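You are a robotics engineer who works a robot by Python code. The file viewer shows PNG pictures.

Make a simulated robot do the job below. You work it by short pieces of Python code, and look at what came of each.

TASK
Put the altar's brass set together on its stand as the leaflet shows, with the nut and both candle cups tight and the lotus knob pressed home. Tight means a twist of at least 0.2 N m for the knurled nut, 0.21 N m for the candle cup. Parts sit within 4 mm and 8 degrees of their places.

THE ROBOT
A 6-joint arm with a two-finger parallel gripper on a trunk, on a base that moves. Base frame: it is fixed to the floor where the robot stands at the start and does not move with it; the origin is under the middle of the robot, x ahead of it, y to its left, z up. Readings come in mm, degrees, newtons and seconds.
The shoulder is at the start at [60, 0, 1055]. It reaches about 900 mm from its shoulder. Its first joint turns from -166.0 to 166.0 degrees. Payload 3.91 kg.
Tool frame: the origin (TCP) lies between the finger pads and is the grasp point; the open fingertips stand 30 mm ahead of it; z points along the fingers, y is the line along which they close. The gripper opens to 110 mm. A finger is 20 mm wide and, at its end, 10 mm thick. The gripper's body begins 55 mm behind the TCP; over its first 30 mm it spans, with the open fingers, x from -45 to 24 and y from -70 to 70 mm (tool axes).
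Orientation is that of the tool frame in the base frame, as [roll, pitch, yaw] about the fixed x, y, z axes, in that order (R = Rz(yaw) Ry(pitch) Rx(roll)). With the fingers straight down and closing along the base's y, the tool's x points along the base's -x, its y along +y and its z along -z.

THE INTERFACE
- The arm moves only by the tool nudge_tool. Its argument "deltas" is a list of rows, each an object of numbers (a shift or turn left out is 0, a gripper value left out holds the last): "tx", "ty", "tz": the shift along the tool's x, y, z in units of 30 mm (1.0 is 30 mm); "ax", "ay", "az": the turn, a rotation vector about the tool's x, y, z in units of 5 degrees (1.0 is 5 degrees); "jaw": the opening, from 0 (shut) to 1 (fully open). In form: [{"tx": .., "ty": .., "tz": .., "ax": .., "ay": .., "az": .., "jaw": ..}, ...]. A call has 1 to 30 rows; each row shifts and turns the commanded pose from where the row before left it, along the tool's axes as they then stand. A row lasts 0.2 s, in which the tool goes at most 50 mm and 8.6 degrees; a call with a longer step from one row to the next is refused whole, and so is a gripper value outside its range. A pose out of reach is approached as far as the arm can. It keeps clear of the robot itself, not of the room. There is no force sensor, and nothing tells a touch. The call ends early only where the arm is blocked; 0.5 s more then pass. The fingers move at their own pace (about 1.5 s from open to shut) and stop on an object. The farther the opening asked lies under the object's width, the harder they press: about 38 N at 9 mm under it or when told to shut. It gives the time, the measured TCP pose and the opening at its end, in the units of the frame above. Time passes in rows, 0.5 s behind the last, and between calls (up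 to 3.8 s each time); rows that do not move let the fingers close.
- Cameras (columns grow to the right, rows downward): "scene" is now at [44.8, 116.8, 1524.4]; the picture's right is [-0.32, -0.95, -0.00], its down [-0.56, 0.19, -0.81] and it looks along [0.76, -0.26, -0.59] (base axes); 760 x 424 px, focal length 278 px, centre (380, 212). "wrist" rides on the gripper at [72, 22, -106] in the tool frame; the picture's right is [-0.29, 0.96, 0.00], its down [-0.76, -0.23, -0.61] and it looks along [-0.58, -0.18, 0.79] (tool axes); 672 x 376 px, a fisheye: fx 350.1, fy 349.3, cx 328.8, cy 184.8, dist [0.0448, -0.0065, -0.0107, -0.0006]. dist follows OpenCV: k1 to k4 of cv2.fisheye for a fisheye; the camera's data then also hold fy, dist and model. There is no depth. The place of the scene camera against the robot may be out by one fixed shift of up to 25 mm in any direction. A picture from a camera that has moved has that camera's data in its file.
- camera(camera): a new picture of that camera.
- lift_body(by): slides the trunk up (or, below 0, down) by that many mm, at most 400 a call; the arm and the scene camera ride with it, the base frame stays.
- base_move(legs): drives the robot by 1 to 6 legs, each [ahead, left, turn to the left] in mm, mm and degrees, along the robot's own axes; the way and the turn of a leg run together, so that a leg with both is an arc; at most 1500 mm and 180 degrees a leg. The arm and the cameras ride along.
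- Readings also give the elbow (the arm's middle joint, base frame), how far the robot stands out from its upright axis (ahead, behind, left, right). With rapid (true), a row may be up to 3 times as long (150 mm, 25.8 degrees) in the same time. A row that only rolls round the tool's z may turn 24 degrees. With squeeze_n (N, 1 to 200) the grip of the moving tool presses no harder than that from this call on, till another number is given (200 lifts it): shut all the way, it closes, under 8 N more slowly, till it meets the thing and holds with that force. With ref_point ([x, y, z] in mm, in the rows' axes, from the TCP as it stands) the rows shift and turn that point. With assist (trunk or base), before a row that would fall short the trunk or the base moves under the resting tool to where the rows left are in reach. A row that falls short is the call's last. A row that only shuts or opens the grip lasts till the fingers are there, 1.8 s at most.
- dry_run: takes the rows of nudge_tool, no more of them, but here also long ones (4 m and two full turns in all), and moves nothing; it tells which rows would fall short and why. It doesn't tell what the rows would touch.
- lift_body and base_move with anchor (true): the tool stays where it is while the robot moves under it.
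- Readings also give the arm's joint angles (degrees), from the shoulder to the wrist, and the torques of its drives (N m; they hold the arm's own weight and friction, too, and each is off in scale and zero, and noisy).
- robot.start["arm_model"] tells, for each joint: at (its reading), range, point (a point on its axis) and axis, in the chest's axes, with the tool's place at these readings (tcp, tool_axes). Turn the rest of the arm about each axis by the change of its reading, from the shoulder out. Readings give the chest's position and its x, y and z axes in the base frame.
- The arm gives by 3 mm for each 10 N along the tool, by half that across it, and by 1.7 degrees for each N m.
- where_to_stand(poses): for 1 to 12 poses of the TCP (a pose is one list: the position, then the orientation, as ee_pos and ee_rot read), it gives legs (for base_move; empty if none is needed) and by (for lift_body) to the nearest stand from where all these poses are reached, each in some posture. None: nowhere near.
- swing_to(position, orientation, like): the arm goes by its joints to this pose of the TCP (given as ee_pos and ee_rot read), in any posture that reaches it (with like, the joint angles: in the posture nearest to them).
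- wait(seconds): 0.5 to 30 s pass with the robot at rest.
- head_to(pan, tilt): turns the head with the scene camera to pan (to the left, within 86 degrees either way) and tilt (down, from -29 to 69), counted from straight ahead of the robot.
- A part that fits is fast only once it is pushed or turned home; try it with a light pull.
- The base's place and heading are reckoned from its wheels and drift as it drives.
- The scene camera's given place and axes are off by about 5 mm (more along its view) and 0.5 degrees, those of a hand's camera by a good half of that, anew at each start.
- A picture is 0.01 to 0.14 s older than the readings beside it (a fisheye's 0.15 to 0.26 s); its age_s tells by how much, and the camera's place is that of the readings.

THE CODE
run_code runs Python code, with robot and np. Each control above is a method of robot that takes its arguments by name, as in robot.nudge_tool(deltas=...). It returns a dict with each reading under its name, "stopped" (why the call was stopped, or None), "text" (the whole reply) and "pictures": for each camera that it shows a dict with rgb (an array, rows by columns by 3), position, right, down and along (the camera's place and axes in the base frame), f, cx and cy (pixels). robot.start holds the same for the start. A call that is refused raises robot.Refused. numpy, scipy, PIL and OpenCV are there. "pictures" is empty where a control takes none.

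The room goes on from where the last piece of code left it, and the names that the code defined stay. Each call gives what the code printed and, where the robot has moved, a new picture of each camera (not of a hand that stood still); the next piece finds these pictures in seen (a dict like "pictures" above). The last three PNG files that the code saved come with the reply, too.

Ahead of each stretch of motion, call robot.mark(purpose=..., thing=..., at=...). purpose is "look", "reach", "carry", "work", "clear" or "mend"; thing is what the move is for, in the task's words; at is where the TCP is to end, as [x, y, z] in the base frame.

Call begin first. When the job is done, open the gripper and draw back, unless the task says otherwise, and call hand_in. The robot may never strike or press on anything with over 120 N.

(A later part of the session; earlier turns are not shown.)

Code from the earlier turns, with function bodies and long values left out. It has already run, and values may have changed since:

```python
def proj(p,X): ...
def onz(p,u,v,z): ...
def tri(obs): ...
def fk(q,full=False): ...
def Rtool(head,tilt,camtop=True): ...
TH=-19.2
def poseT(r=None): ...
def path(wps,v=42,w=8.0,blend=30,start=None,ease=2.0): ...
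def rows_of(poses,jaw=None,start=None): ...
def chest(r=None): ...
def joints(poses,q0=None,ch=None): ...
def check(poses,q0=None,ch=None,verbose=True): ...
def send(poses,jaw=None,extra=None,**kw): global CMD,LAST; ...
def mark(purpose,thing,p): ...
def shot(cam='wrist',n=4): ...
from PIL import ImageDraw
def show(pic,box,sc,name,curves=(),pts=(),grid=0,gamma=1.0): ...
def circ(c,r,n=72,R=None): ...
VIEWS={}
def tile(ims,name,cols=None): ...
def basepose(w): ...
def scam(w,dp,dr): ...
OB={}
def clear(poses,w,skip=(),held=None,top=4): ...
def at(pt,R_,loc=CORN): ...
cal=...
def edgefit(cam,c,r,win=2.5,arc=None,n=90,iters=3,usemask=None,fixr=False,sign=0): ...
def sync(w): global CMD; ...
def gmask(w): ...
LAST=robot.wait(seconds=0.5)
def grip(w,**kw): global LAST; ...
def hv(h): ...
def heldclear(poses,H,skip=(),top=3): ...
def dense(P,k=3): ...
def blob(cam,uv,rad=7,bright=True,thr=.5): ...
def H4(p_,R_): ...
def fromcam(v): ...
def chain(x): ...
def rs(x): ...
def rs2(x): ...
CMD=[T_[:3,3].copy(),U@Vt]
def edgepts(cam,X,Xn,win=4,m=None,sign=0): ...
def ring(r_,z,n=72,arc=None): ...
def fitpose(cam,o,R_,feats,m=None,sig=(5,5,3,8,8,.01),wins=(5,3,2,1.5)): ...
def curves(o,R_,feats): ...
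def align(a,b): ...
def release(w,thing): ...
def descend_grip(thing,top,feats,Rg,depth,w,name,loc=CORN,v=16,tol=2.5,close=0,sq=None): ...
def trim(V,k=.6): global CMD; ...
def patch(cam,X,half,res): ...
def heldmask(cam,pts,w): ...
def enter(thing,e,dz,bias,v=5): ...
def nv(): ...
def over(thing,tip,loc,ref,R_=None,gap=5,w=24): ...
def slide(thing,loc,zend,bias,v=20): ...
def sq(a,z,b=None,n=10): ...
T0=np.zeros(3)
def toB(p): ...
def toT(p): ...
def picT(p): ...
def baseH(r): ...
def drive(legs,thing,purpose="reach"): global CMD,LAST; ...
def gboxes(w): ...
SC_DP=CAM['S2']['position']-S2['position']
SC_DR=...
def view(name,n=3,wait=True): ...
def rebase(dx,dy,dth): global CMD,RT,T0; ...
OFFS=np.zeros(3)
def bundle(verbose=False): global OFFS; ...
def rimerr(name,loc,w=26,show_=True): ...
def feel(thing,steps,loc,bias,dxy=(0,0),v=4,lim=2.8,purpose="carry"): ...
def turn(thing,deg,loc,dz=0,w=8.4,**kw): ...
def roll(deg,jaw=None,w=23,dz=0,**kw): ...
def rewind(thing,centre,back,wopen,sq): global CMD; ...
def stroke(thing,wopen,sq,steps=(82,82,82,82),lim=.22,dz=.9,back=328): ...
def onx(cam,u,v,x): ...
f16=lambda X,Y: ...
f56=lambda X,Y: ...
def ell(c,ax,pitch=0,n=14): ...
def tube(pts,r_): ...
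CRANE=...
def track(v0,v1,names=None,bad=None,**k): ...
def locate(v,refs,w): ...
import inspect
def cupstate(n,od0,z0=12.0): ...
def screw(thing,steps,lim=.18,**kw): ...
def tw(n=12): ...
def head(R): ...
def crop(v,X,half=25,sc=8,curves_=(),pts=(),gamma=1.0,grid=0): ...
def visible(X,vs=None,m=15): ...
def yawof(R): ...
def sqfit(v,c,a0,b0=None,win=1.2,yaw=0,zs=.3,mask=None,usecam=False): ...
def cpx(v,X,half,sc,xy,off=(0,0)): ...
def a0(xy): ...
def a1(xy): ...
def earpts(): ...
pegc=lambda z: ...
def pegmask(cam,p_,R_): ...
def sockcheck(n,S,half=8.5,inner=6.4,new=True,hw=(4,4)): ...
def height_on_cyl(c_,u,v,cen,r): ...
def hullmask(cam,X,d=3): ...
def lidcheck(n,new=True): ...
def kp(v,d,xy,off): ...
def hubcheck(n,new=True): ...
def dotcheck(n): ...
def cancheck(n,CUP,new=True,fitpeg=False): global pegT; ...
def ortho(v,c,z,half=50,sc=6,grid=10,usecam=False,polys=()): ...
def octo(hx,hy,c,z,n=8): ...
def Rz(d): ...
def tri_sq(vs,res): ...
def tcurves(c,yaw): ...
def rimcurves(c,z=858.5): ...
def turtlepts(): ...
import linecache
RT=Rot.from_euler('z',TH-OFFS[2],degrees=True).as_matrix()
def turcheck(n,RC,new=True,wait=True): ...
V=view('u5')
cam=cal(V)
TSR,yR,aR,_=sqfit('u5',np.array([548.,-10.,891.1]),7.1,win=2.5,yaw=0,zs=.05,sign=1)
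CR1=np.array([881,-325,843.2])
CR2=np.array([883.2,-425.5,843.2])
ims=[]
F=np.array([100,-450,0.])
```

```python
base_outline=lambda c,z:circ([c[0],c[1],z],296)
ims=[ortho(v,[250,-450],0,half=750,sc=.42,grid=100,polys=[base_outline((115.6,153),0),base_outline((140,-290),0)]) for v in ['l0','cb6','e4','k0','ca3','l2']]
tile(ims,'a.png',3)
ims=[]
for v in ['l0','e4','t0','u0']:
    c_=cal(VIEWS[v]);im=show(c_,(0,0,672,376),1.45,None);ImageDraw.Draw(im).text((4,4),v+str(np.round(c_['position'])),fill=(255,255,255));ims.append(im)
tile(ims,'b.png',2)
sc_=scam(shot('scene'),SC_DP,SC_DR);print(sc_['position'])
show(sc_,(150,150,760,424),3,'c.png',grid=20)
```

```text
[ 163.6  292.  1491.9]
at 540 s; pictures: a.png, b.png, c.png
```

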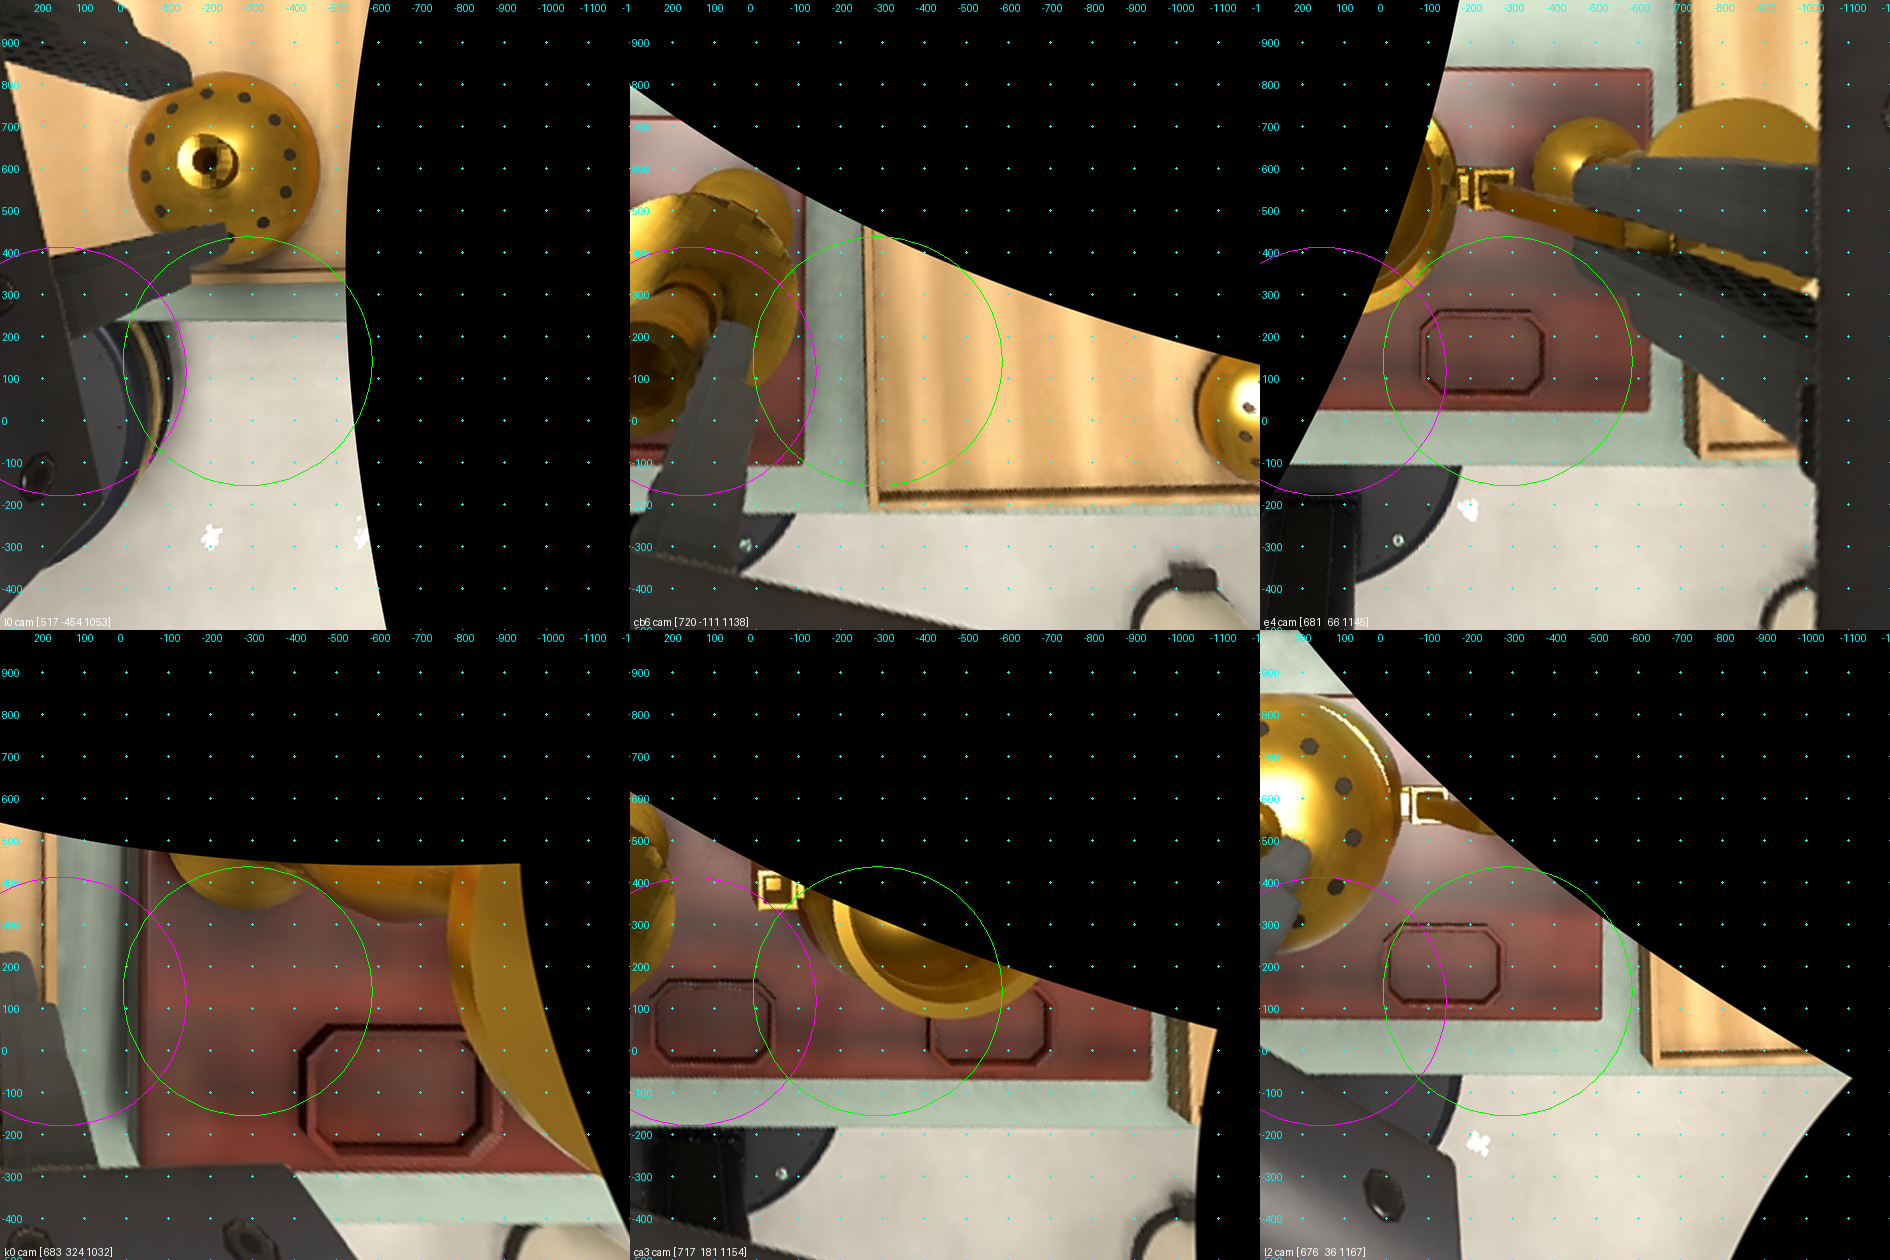

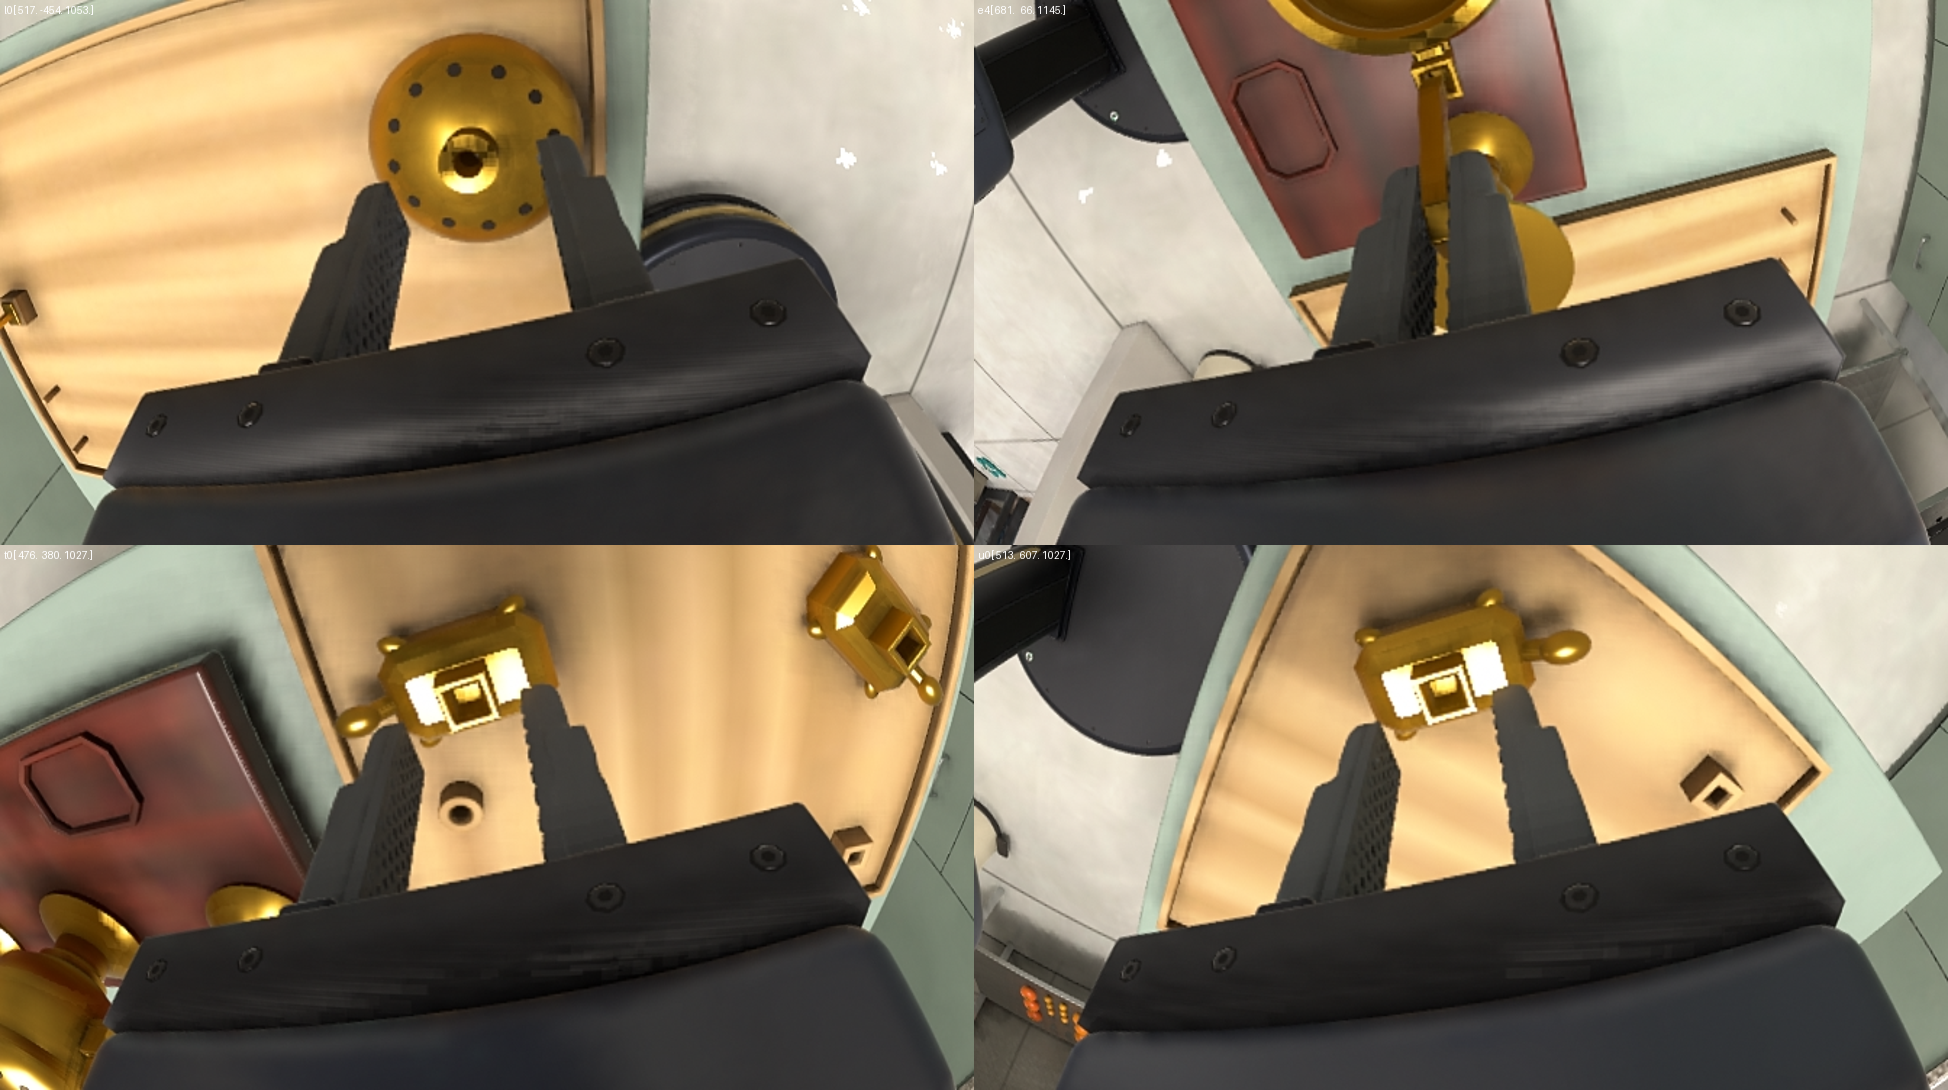

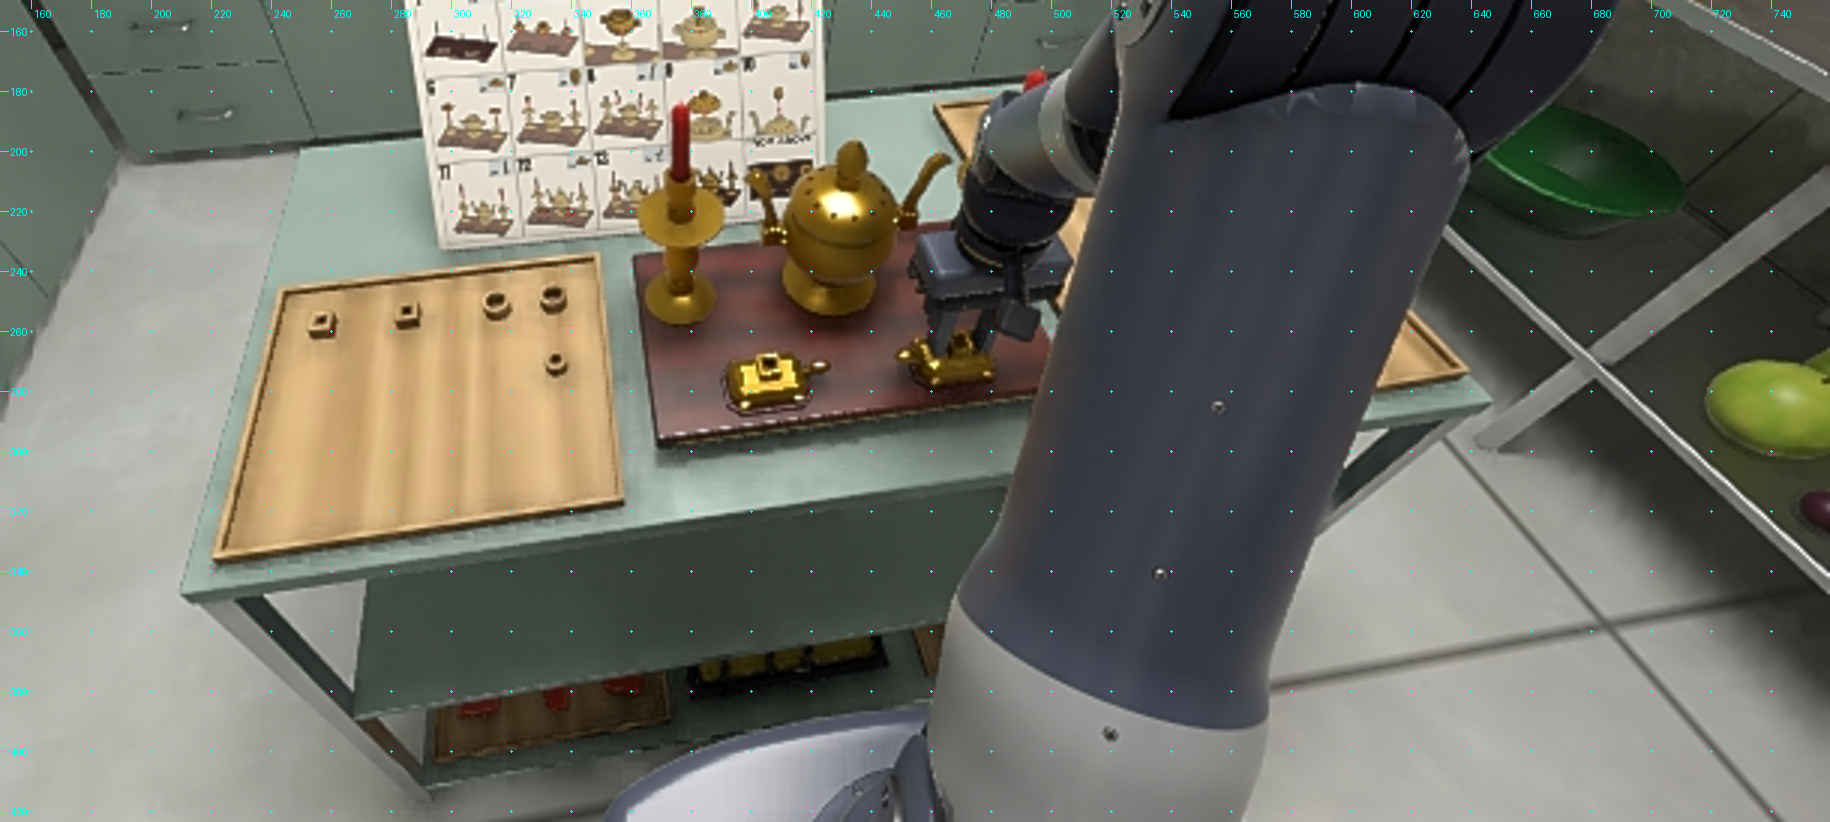

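```python
tile([crop('L',CR1,28,10),crop('L',CR2,28,10),crop('K',CR2,28,10),ortho('L',CR1,843.2,half=14,sc=20,grid=5),ortho('L',CR2,843.2,half=14,sc=20,grid=5),ortho('s4',CR1,843.2,half=14,sc=20,grid=5)],'a.png',3)
def dots(v,X,box=(0,0,672,376),sc=1.45):
    c_=cal(VIEWS[v]);im=show(c_,box,sc,None);d=ImageDraw.Draw(im)
    for u,w in proj(c_,X):
        x,y=(u-box[0]+.5)*sc,(w-box[1]+.5)*sc;d.point([(x,y)],fill=(0,0,255))
    d.text((4,4),v,fill=(255,255,255));return im
XX=np.vstack([CRANE+CR1,CRANE+CR2])
tile([dots('K',XX,(0,0,340,200),2.8),dots('s3',XX,(332,0,672,200),2.8),dots('s0',XX,(332,0,672,200),2.8),dots('s4',XX,(332,0,672,200),2.8)],'b.png',2)
```

```text
at 540 s; pictures: a.png, b.png
```

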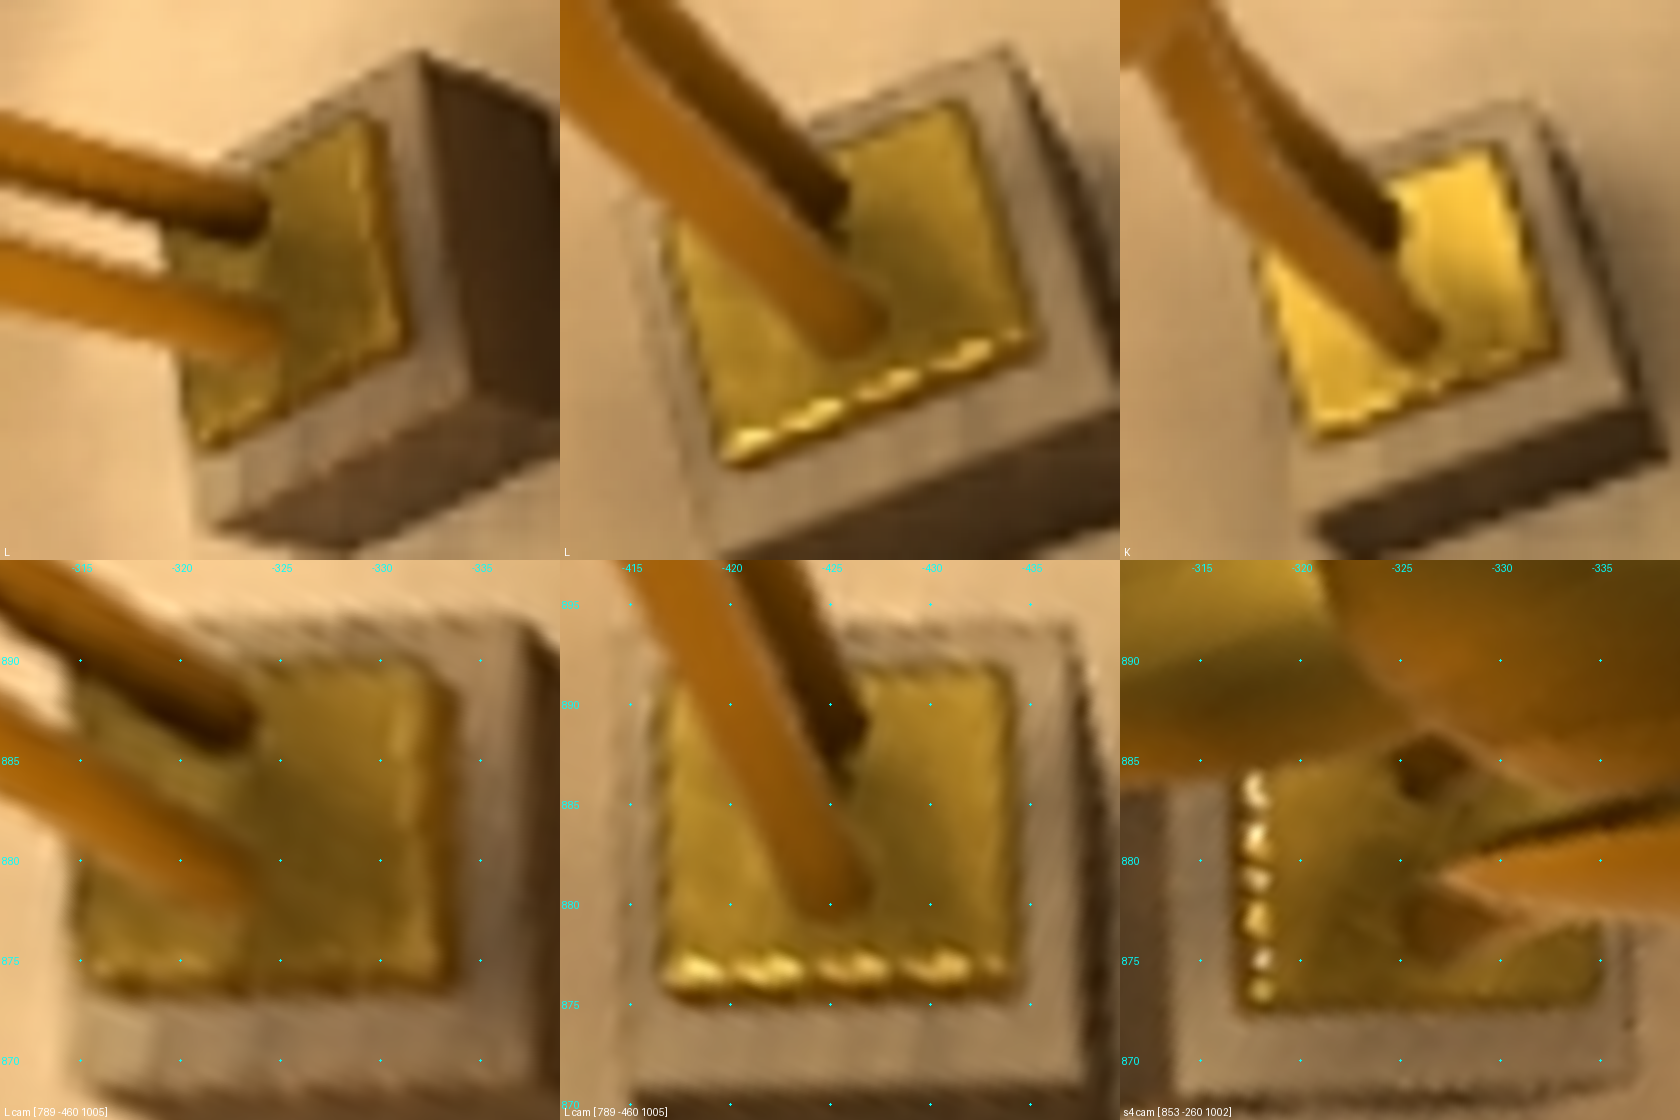

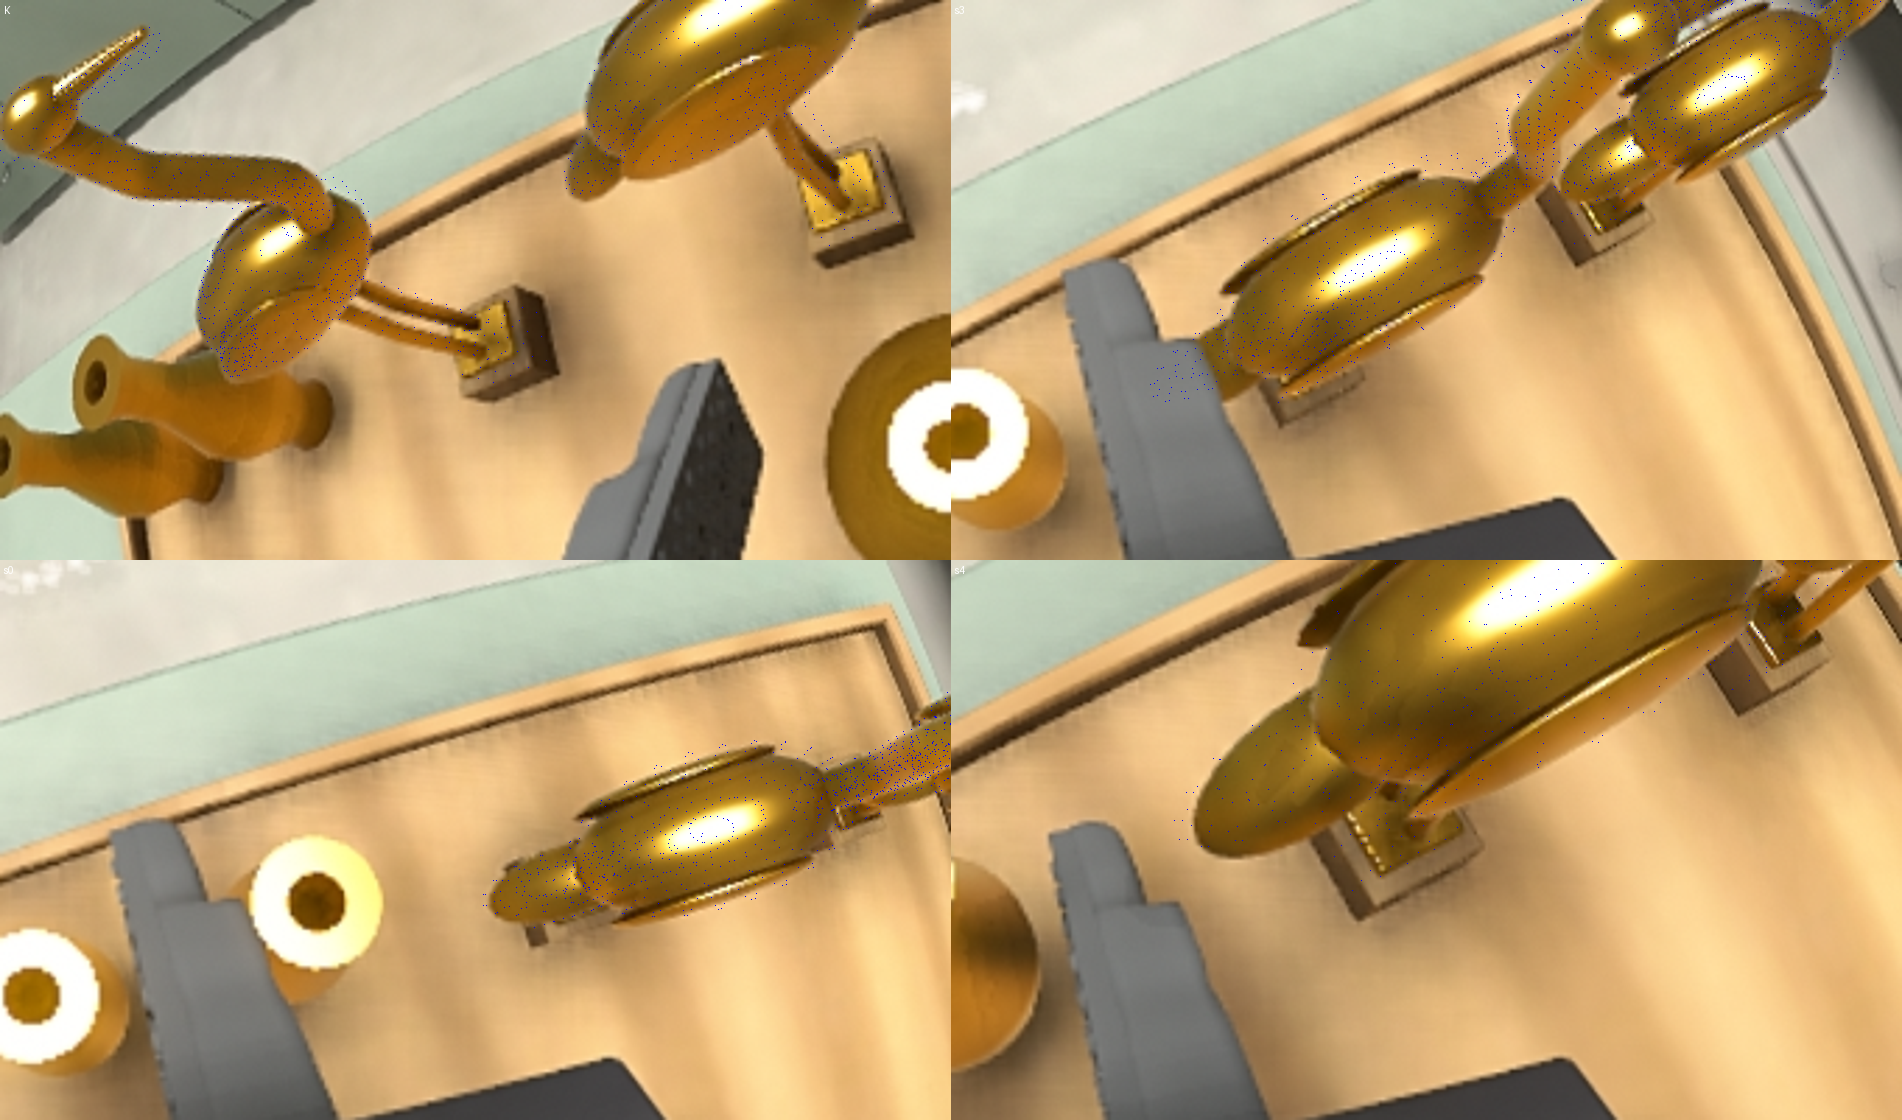

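```python
import inspect
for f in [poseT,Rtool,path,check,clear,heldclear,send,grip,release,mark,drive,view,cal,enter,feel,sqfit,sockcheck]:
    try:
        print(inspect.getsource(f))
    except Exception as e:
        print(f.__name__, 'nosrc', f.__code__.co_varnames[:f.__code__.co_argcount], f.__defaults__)
print(CMD, poseT())
print(OB)
```

```text
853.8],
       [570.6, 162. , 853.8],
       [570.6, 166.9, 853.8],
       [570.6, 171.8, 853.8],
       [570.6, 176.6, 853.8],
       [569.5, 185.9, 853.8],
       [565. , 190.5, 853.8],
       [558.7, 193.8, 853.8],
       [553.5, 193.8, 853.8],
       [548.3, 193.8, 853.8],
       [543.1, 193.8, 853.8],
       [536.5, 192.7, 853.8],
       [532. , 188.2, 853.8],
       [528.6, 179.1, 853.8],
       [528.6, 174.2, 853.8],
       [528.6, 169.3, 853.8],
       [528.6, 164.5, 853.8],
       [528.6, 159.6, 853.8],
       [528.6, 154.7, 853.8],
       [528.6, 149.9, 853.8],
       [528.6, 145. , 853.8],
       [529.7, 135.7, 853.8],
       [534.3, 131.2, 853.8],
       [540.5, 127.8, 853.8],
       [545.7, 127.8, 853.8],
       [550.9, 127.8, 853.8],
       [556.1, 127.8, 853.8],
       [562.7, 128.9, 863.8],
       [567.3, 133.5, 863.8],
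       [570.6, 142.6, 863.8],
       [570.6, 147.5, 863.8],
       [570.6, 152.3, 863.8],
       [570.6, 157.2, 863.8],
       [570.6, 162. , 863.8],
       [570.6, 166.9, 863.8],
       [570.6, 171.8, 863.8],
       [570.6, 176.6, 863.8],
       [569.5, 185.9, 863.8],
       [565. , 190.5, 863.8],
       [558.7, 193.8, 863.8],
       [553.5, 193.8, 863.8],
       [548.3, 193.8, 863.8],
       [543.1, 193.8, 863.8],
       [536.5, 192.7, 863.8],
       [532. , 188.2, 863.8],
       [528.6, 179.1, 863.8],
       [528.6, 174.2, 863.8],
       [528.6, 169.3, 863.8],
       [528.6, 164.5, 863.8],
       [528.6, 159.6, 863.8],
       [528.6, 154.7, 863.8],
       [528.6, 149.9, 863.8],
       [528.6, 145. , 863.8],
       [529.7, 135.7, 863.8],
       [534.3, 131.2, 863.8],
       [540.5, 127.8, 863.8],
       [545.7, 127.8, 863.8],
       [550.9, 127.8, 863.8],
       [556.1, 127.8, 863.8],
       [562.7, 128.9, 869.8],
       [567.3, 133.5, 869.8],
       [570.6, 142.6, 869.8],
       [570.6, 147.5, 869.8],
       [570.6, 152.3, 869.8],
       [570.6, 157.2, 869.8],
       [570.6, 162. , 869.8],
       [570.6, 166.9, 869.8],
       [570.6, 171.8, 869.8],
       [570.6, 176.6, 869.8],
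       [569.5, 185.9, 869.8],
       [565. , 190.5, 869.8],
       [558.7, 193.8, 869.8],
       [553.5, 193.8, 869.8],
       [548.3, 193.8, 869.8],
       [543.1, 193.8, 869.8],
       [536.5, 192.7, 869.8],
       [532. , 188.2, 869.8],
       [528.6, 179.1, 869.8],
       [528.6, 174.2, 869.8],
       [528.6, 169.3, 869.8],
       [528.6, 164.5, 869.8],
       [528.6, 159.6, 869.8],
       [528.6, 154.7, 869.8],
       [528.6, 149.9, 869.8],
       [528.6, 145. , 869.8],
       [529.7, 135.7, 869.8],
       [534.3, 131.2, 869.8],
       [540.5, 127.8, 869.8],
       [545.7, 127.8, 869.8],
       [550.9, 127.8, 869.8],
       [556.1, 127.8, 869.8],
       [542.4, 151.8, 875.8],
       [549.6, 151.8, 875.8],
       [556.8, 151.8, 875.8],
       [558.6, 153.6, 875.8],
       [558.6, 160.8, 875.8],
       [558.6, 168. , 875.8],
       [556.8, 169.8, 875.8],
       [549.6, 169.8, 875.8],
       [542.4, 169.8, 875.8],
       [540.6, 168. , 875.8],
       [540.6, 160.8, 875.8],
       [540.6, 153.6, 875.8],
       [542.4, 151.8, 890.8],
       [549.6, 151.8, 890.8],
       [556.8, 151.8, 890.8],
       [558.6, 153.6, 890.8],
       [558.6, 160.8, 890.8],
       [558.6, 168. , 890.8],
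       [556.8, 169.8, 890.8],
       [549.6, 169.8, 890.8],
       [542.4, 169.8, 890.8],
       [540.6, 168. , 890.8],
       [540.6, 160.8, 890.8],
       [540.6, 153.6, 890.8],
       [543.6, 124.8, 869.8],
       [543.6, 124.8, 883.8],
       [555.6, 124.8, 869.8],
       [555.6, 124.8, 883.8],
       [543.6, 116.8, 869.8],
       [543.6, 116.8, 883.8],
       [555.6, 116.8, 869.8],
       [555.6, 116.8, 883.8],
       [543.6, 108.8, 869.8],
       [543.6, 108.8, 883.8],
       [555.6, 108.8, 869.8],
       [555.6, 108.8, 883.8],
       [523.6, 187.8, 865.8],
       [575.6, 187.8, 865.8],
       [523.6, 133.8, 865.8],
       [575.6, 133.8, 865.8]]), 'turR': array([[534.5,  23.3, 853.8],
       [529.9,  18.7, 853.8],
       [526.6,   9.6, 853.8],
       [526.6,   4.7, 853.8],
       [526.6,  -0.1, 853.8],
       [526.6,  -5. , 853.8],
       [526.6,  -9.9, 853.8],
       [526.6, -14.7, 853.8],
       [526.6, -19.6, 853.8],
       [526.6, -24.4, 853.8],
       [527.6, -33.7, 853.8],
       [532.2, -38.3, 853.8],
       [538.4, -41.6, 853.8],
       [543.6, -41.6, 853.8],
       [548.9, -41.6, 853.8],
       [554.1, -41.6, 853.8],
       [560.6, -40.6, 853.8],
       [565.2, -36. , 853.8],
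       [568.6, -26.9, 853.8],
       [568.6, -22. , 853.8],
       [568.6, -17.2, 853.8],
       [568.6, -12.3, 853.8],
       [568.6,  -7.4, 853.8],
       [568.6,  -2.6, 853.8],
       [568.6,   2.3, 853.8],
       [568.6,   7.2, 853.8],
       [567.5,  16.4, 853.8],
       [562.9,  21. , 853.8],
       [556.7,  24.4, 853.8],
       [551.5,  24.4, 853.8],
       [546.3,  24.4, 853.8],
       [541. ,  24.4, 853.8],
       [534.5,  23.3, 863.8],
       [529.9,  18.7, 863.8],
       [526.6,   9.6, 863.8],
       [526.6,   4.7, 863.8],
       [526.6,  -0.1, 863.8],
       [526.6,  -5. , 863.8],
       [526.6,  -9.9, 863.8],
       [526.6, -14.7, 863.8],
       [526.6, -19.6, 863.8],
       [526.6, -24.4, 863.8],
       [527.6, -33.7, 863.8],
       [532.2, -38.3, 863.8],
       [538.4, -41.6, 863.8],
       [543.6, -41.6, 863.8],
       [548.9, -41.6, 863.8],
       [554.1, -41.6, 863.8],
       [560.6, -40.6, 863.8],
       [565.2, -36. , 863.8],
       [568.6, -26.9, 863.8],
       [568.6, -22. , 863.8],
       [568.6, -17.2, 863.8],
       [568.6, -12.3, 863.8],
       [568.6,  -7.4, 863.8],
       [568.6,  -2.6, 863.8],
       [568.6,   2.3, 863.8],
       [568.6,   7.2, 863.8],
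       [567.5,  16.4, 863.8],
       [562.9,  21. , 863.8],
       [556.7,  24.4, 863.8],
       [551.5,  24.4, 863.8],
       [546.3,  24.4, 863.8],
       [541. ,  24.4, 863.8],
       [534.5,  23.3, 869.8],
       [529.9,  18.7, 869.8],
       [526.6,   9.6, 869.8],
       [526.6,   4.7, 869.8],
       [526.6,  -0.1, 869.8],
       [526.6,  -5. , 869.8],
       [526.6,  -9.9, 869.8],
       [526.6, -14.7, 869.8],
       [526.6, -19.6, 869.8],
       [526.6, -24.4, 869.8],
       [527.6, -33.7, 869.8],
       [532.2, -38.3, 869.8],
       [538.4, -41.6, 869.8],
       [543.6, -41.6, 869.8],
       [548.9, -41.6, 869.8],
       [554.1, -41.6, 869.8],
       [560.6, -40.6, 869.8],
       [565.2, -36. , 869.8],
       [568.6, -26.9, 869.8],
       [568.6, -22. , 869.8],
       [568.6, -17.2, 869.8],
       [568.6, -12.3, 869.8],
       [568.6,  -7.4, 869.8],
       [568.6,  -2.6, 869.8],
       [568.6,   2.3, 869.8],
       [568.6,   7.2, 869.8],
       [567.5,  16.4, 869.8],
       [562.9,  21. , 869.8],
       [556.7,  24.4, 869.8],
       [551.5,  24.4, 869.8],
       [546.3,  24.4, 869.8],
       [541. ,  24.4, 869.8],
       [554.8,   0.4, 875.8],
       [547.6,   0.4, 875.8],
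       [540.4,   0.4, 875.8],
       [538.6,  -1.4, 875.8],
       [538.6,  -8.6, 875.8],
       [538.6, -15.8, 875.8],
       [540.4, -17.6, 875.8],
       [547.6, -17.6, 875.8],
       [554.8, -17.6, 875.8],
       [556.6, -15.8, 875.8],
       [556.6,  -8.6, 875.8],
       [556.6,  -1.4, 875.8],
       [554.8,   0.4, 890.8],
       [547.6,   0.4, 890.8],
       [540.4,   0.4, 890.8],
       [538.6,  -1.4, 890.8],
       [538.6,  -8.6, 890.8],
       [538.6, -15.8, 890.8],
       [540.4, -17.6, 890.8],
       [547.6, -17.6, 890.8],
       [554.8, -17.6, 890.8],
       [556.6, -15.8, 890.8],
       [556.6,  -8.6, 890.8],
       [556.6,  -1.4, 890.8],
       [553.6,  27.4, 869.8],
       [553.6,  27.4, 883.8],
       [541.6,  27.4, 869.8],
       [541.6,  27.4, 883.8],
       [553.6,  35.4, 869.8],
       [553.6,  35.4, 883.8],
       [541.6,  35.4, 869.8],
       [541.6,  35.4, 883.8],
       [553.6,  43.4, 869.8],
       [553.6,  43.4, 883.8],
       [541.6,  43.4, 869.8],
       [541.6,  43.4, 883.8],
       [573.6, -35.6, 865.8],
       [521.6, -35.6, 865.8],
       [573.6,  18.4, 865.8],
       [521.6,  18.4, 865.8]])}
at 540 s; pictures: none, as the robot has not moved
```

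```python
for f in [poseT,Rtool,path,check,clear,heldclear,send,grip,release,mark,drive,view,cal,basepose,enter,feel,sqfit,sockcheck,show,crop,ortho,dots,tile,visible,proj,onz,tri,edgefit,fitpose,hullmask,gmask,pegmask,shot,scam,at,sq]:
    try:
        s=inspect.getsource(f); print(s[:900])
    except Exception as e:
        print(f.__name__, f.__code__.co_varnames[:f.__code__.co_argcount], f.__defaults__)
print(CMD, poseT())
print({k:(np.shape(v)) for k,v in OB.items()})
print(np.shape(CRANE))
```

```text
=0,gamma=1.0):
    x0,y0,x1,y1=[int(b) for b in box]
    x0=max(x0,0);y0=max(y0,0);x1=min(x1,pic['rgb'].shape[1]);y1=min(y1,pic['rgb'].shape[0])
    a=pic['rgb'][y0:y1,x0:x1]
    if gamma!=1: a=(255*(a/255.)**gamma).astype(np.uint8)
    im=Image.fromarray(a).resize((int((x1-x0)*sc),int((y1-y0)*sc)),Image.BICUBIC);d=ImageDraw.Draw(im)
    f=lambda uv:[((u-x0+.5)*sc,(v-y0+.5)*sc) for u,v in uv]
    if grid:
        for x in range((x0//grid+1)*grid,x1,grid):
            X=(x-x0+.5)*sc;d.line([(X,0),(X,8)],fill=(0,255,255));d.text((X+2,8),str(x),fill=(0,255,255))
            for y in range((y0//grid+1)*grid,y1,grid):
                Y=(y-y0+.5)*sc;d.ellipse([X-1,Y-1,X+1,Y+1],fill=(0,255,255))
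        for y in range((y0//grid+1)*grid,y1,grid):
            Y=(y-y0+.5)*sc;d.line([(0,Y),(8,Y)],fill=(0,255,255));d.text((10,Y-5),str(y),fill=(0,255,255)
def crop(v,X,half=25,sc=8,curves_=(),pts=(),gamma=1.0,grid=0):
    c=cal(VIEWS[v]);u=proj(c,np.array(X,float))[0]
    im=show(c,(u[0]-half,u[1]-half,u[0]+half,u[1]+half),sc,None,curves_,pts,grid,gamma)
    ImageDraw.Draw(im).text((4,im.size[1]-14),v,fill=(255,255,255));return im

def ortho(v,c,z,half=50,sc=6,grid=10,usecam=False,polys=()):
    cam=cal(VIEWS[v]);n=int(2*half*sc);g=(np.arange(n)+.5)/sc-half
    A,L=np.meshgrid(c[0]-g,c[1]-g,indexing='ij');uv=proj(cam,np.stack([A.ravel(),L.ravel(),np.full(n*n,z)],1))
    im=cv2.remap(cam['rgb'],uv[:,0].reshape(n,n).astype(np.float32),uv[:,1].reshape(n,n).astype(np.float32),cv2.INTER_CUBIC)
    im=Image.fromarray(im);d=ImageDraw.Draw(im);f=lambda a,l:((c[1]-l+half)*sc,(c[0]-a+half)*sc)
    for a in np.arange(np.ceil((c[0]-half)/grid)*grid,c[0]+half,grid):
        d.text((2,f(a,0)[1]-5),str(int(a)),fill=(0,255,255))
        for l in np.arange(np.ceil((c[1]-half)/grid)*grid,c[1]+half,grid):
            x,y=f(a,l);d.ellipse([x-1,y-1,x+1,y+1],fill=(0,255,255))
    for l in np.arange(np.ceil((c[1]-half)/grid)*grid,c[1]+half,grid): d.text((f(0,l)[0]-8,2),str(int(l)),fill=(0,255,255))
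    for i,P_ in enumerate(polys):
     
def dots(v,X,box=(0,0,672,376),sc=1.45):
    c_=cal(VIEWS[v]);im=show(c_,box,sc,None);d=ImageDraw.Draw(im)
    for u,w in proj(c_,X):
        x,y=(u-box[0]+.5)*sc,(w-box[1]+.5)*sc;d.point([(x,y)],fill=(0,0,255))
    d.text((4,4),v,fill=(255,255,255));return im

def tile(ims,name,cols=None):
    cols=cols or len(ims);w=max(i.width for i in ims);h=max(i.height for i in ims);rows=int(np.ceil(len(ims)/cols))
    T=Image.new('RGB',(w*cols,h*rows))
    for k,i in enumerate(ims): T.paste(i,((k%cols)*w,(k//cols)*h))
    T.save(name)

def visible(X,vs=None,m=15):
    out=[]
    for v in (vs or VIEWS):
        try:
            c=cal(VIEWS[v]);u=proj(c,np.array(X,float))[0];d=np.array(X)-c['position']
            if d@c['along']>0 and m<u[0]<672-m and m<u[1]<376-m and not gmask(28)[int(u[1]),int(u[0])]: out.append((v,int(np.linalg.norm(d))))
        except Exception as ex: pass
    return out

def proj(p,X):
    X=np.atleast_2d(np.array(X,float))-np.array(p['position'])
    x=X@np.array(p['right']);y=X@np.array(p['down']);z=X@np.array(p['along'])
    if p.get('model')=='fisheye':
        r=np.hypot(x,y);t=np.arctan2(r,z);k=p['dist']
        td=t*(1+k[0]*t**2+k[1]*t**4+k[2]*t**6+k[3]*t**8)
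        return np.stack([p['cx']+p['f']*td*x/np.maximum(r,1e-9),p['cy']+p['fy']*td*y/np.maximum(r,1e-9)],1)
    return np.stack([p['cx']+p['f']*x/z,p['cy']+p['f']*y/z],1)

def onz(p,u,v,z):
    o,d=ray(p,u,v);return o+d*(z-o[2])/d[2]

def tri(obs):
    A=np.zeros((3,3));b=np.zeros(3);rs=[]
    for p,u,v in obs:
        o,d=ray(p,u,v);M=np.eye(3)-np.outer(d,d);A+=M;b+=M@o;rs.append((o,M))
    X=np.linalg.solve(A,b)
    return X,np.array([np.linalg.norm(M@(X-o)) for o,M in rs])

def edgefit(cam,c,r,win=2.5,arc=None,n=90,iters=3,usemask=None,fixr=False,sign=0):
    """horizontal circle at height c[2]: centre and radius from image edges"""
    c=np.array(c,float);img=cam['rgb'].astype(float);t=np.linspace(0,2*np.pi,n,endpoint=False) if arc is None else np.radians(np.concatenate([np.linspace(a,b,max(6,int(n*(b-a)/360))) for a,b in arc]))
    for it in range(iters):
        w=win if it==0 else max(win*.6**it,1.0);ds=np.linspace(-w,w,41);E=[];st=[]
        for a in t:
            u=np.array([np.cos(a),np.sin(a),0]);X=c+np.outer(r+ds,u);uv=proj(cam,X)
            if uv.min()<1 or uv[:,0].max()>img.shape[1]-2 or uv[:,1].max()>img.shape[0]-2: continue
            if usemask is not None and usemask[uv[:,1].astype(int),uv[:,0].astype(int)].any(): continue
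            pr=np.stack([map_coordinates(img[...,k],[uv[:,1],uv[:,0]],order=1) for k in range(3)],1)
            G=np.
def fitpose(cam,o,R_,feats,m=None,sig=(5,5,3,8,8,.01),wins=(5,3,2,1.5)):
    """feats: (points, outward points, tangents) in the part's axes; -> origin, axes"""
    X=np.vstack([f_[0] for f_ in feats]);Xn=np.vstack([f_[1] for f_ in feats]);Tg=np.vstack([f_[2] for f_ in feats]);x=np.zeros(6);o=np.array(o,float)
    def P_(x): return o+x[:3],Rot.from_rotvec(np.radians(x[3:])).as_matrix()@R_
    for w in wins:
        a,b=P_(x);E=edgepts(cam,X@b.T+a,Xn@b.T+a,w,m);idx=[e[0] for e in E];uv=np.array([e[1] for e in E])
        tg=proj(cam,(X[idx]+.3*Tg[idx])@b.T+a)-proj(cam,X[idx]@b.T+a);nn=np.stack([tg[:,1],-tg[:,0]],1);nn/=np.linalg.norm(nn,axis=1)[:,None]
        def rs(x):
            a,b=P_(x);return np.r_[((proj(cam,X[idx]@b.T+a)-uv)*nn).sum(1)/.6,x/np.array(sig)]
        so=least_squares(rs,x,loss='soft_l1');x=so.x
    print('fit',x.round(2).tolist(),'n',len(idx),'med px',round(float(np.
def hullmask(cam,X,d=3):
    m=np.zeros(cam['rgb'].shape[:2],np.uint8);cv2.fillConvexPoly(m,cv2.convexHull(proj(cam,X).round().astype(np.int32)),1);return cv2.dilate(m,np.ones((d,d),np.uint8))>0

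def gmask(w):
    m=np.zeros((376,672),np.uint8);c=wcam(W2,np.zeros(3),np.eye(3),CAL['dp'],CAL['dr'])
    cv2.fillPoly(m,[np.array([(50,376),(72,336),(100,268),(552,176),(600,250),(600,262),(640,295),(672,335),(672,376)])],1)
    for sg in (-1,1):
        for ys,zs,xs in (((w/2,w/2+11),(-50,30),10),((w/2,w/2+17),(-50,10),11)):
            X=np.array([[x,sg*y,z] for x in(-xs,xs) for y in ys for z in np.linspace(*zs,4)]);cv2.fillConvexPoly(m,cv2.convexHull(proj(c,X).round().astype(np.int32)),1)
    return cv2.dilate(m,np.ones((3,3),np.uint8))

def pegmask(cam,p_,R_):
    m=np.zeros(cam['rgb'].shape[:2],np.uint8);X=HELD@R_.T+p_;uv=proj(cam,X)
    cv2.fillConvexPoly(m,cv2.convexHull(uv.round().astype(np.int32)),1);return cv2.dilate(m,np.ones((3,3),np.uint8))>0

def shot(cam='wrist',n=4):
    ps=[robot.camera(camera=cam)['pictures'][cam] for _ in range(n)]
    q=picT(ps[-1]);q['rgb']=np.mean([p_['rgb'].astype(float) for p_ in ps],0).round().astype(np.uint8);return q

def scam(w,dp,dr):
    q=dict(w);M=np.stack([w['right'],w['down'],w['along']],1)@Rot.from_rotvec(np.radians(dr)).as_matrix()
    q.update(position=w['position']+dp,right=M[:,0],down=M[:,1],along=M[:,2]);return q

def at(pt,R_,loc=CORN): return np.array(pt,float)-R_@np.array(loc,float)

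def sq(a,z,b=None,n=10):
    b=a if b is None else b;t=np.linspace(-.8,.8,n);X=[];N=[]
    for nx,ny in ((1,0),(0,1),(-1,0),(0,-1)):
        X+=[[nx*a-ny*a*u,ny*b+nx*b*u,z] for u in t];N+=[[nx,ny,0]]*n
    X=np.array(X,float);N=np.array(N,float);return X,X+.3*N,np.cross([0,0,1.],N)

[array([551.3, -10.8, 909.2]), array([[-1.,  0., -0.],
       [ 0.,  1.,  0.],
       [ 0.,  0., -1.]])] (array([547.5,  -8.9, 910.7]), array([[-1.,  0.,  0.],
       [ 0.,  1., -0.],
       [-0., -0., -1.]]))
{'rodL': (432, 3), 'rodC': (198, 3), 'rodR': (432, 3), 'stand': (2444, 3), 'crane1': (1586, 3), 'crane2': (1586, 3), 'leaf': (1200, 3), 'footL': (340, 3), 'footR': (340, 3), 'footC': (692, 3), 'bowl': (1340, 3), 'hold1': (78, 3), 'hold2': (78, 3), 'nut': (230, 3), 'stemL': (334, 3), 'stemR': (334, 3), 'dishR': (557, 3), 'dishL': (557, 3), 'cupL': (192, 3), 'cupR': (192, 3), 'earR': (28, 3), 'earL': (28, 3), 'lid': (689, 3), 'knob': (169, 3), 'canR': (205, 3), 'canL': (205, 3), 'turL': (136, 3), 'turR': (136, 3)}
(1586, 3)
at 540 s; pictures: none, as the robot has not moved
```

```python
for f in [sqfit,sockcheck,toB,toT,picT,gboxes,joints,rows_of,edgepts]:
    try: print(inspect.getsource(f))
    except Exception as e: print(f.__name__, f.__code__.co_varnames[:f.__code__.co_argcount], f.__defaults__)
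print(RT,T0,TH,OFFS)
print(LAST['text'])
s_=scam(shot('scene'),SC_DP,SC_DR)
im=show(s_,(0,0,760,424),1.6,None);im.save('s.png')
```

```text
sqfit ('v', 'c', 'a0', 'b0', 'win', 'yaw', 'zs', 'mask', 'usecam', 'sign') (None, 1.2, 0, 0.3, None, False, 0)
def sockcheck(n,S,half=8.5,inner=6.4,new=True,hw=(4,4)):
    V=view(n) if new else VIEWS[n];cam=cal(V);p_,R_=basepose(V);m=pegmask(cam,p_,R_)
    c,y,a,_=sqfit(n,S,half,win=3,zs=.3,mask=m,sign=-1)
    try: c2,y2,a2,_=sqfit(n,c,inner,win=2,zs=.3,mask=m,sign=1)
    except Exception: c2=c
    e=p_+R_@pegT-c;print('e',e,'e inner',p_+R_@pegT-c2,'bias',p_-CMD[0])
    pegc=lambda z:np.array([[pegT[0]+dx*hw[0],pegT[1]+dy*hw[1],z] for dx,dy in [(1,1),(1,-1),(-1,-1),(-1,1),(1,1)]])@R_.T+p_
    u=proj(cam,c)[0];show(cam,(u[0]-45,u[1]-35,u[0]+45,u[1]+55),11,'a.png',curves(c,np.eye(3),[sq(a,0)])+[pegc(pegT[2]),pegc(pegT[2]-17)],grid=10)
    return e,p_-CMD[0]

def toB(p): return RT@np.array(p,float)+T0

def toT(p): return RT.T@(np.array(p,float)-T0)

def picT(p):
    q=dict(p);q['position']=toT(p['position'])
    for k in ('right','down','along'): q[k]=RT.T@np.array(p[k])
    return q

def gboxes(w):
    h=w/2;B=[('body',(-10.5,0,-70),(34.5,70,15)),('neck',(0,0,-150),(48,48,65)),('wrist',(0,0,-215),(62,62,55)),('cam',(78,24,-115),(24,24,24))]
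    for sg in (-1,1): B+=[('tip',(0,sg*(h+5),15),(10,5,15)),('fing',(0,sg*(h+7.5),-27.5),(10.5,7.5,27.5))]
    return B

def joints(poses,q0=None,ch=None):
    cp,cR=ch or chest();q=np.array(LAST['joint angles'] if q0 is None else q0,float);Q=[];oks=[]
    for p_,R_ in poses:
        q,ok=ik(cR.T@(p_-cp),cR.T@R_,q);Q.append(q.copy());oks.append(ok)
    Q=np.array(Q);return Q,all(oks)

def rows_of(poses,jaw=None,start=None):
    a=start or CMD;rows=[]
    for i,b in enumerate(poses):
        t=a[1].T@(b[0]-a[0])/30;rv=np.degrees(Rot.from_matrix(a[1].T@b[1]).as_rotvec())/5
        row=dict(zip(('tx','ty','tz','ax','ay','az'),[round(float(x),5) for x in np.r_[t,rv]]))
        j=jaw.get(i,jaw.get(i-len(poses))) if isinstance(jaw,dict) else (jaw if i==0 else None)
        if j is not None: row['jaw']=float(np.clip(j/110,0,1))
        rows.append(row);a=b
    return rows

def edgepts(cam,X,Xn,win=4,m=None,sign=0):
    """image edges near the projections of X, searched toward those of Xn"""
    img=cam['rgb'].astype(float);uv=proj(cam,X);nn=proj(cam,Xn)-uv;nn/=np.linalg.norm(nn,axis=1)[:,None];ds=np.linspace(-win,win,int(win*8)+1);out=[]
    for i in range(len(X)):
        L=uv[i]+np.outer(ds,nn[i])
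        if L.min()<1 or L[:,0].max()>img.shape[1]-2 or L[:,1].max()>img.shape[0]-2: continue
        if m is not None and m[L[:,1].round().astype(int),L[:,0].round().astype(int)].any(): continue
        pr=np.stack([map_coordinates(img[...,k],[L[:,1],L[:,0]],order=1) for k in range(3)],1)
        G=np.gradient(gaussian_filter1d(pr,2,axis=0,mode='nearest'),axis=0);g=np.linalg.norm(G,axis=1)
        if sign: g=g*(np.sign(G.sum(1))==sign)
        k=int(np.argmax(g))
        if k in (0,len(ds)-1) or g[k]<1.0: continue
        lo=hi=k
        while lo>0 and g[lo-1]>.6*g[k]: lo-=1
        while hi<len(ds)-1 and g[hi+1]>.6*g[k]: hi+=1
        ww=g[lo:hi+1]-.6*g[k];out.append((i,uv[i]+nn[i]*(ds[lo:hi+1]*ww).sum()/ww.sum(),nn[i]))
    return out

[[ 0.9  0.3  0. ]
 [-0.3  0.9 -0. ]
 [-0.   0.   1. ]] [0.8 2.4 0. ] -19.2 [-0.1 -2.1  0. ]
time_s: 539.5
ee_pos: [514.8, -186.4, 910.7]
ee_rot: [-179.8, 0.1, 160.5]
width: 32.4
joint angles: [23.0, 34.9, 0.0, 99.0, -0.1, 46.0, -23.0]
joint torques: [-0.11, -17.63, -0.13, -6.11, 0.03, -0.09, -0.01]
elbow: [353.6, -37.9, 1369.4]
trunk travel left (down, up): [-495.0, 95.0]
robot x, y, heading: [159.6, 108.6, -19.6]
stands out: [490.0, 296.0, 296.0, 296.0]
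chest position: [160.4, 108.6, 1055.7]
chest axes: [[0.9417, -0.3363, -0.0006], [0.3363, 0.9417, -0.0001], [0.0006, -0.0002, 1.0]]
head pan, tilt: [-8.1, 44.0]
at 540 s; pictures: s.png
```

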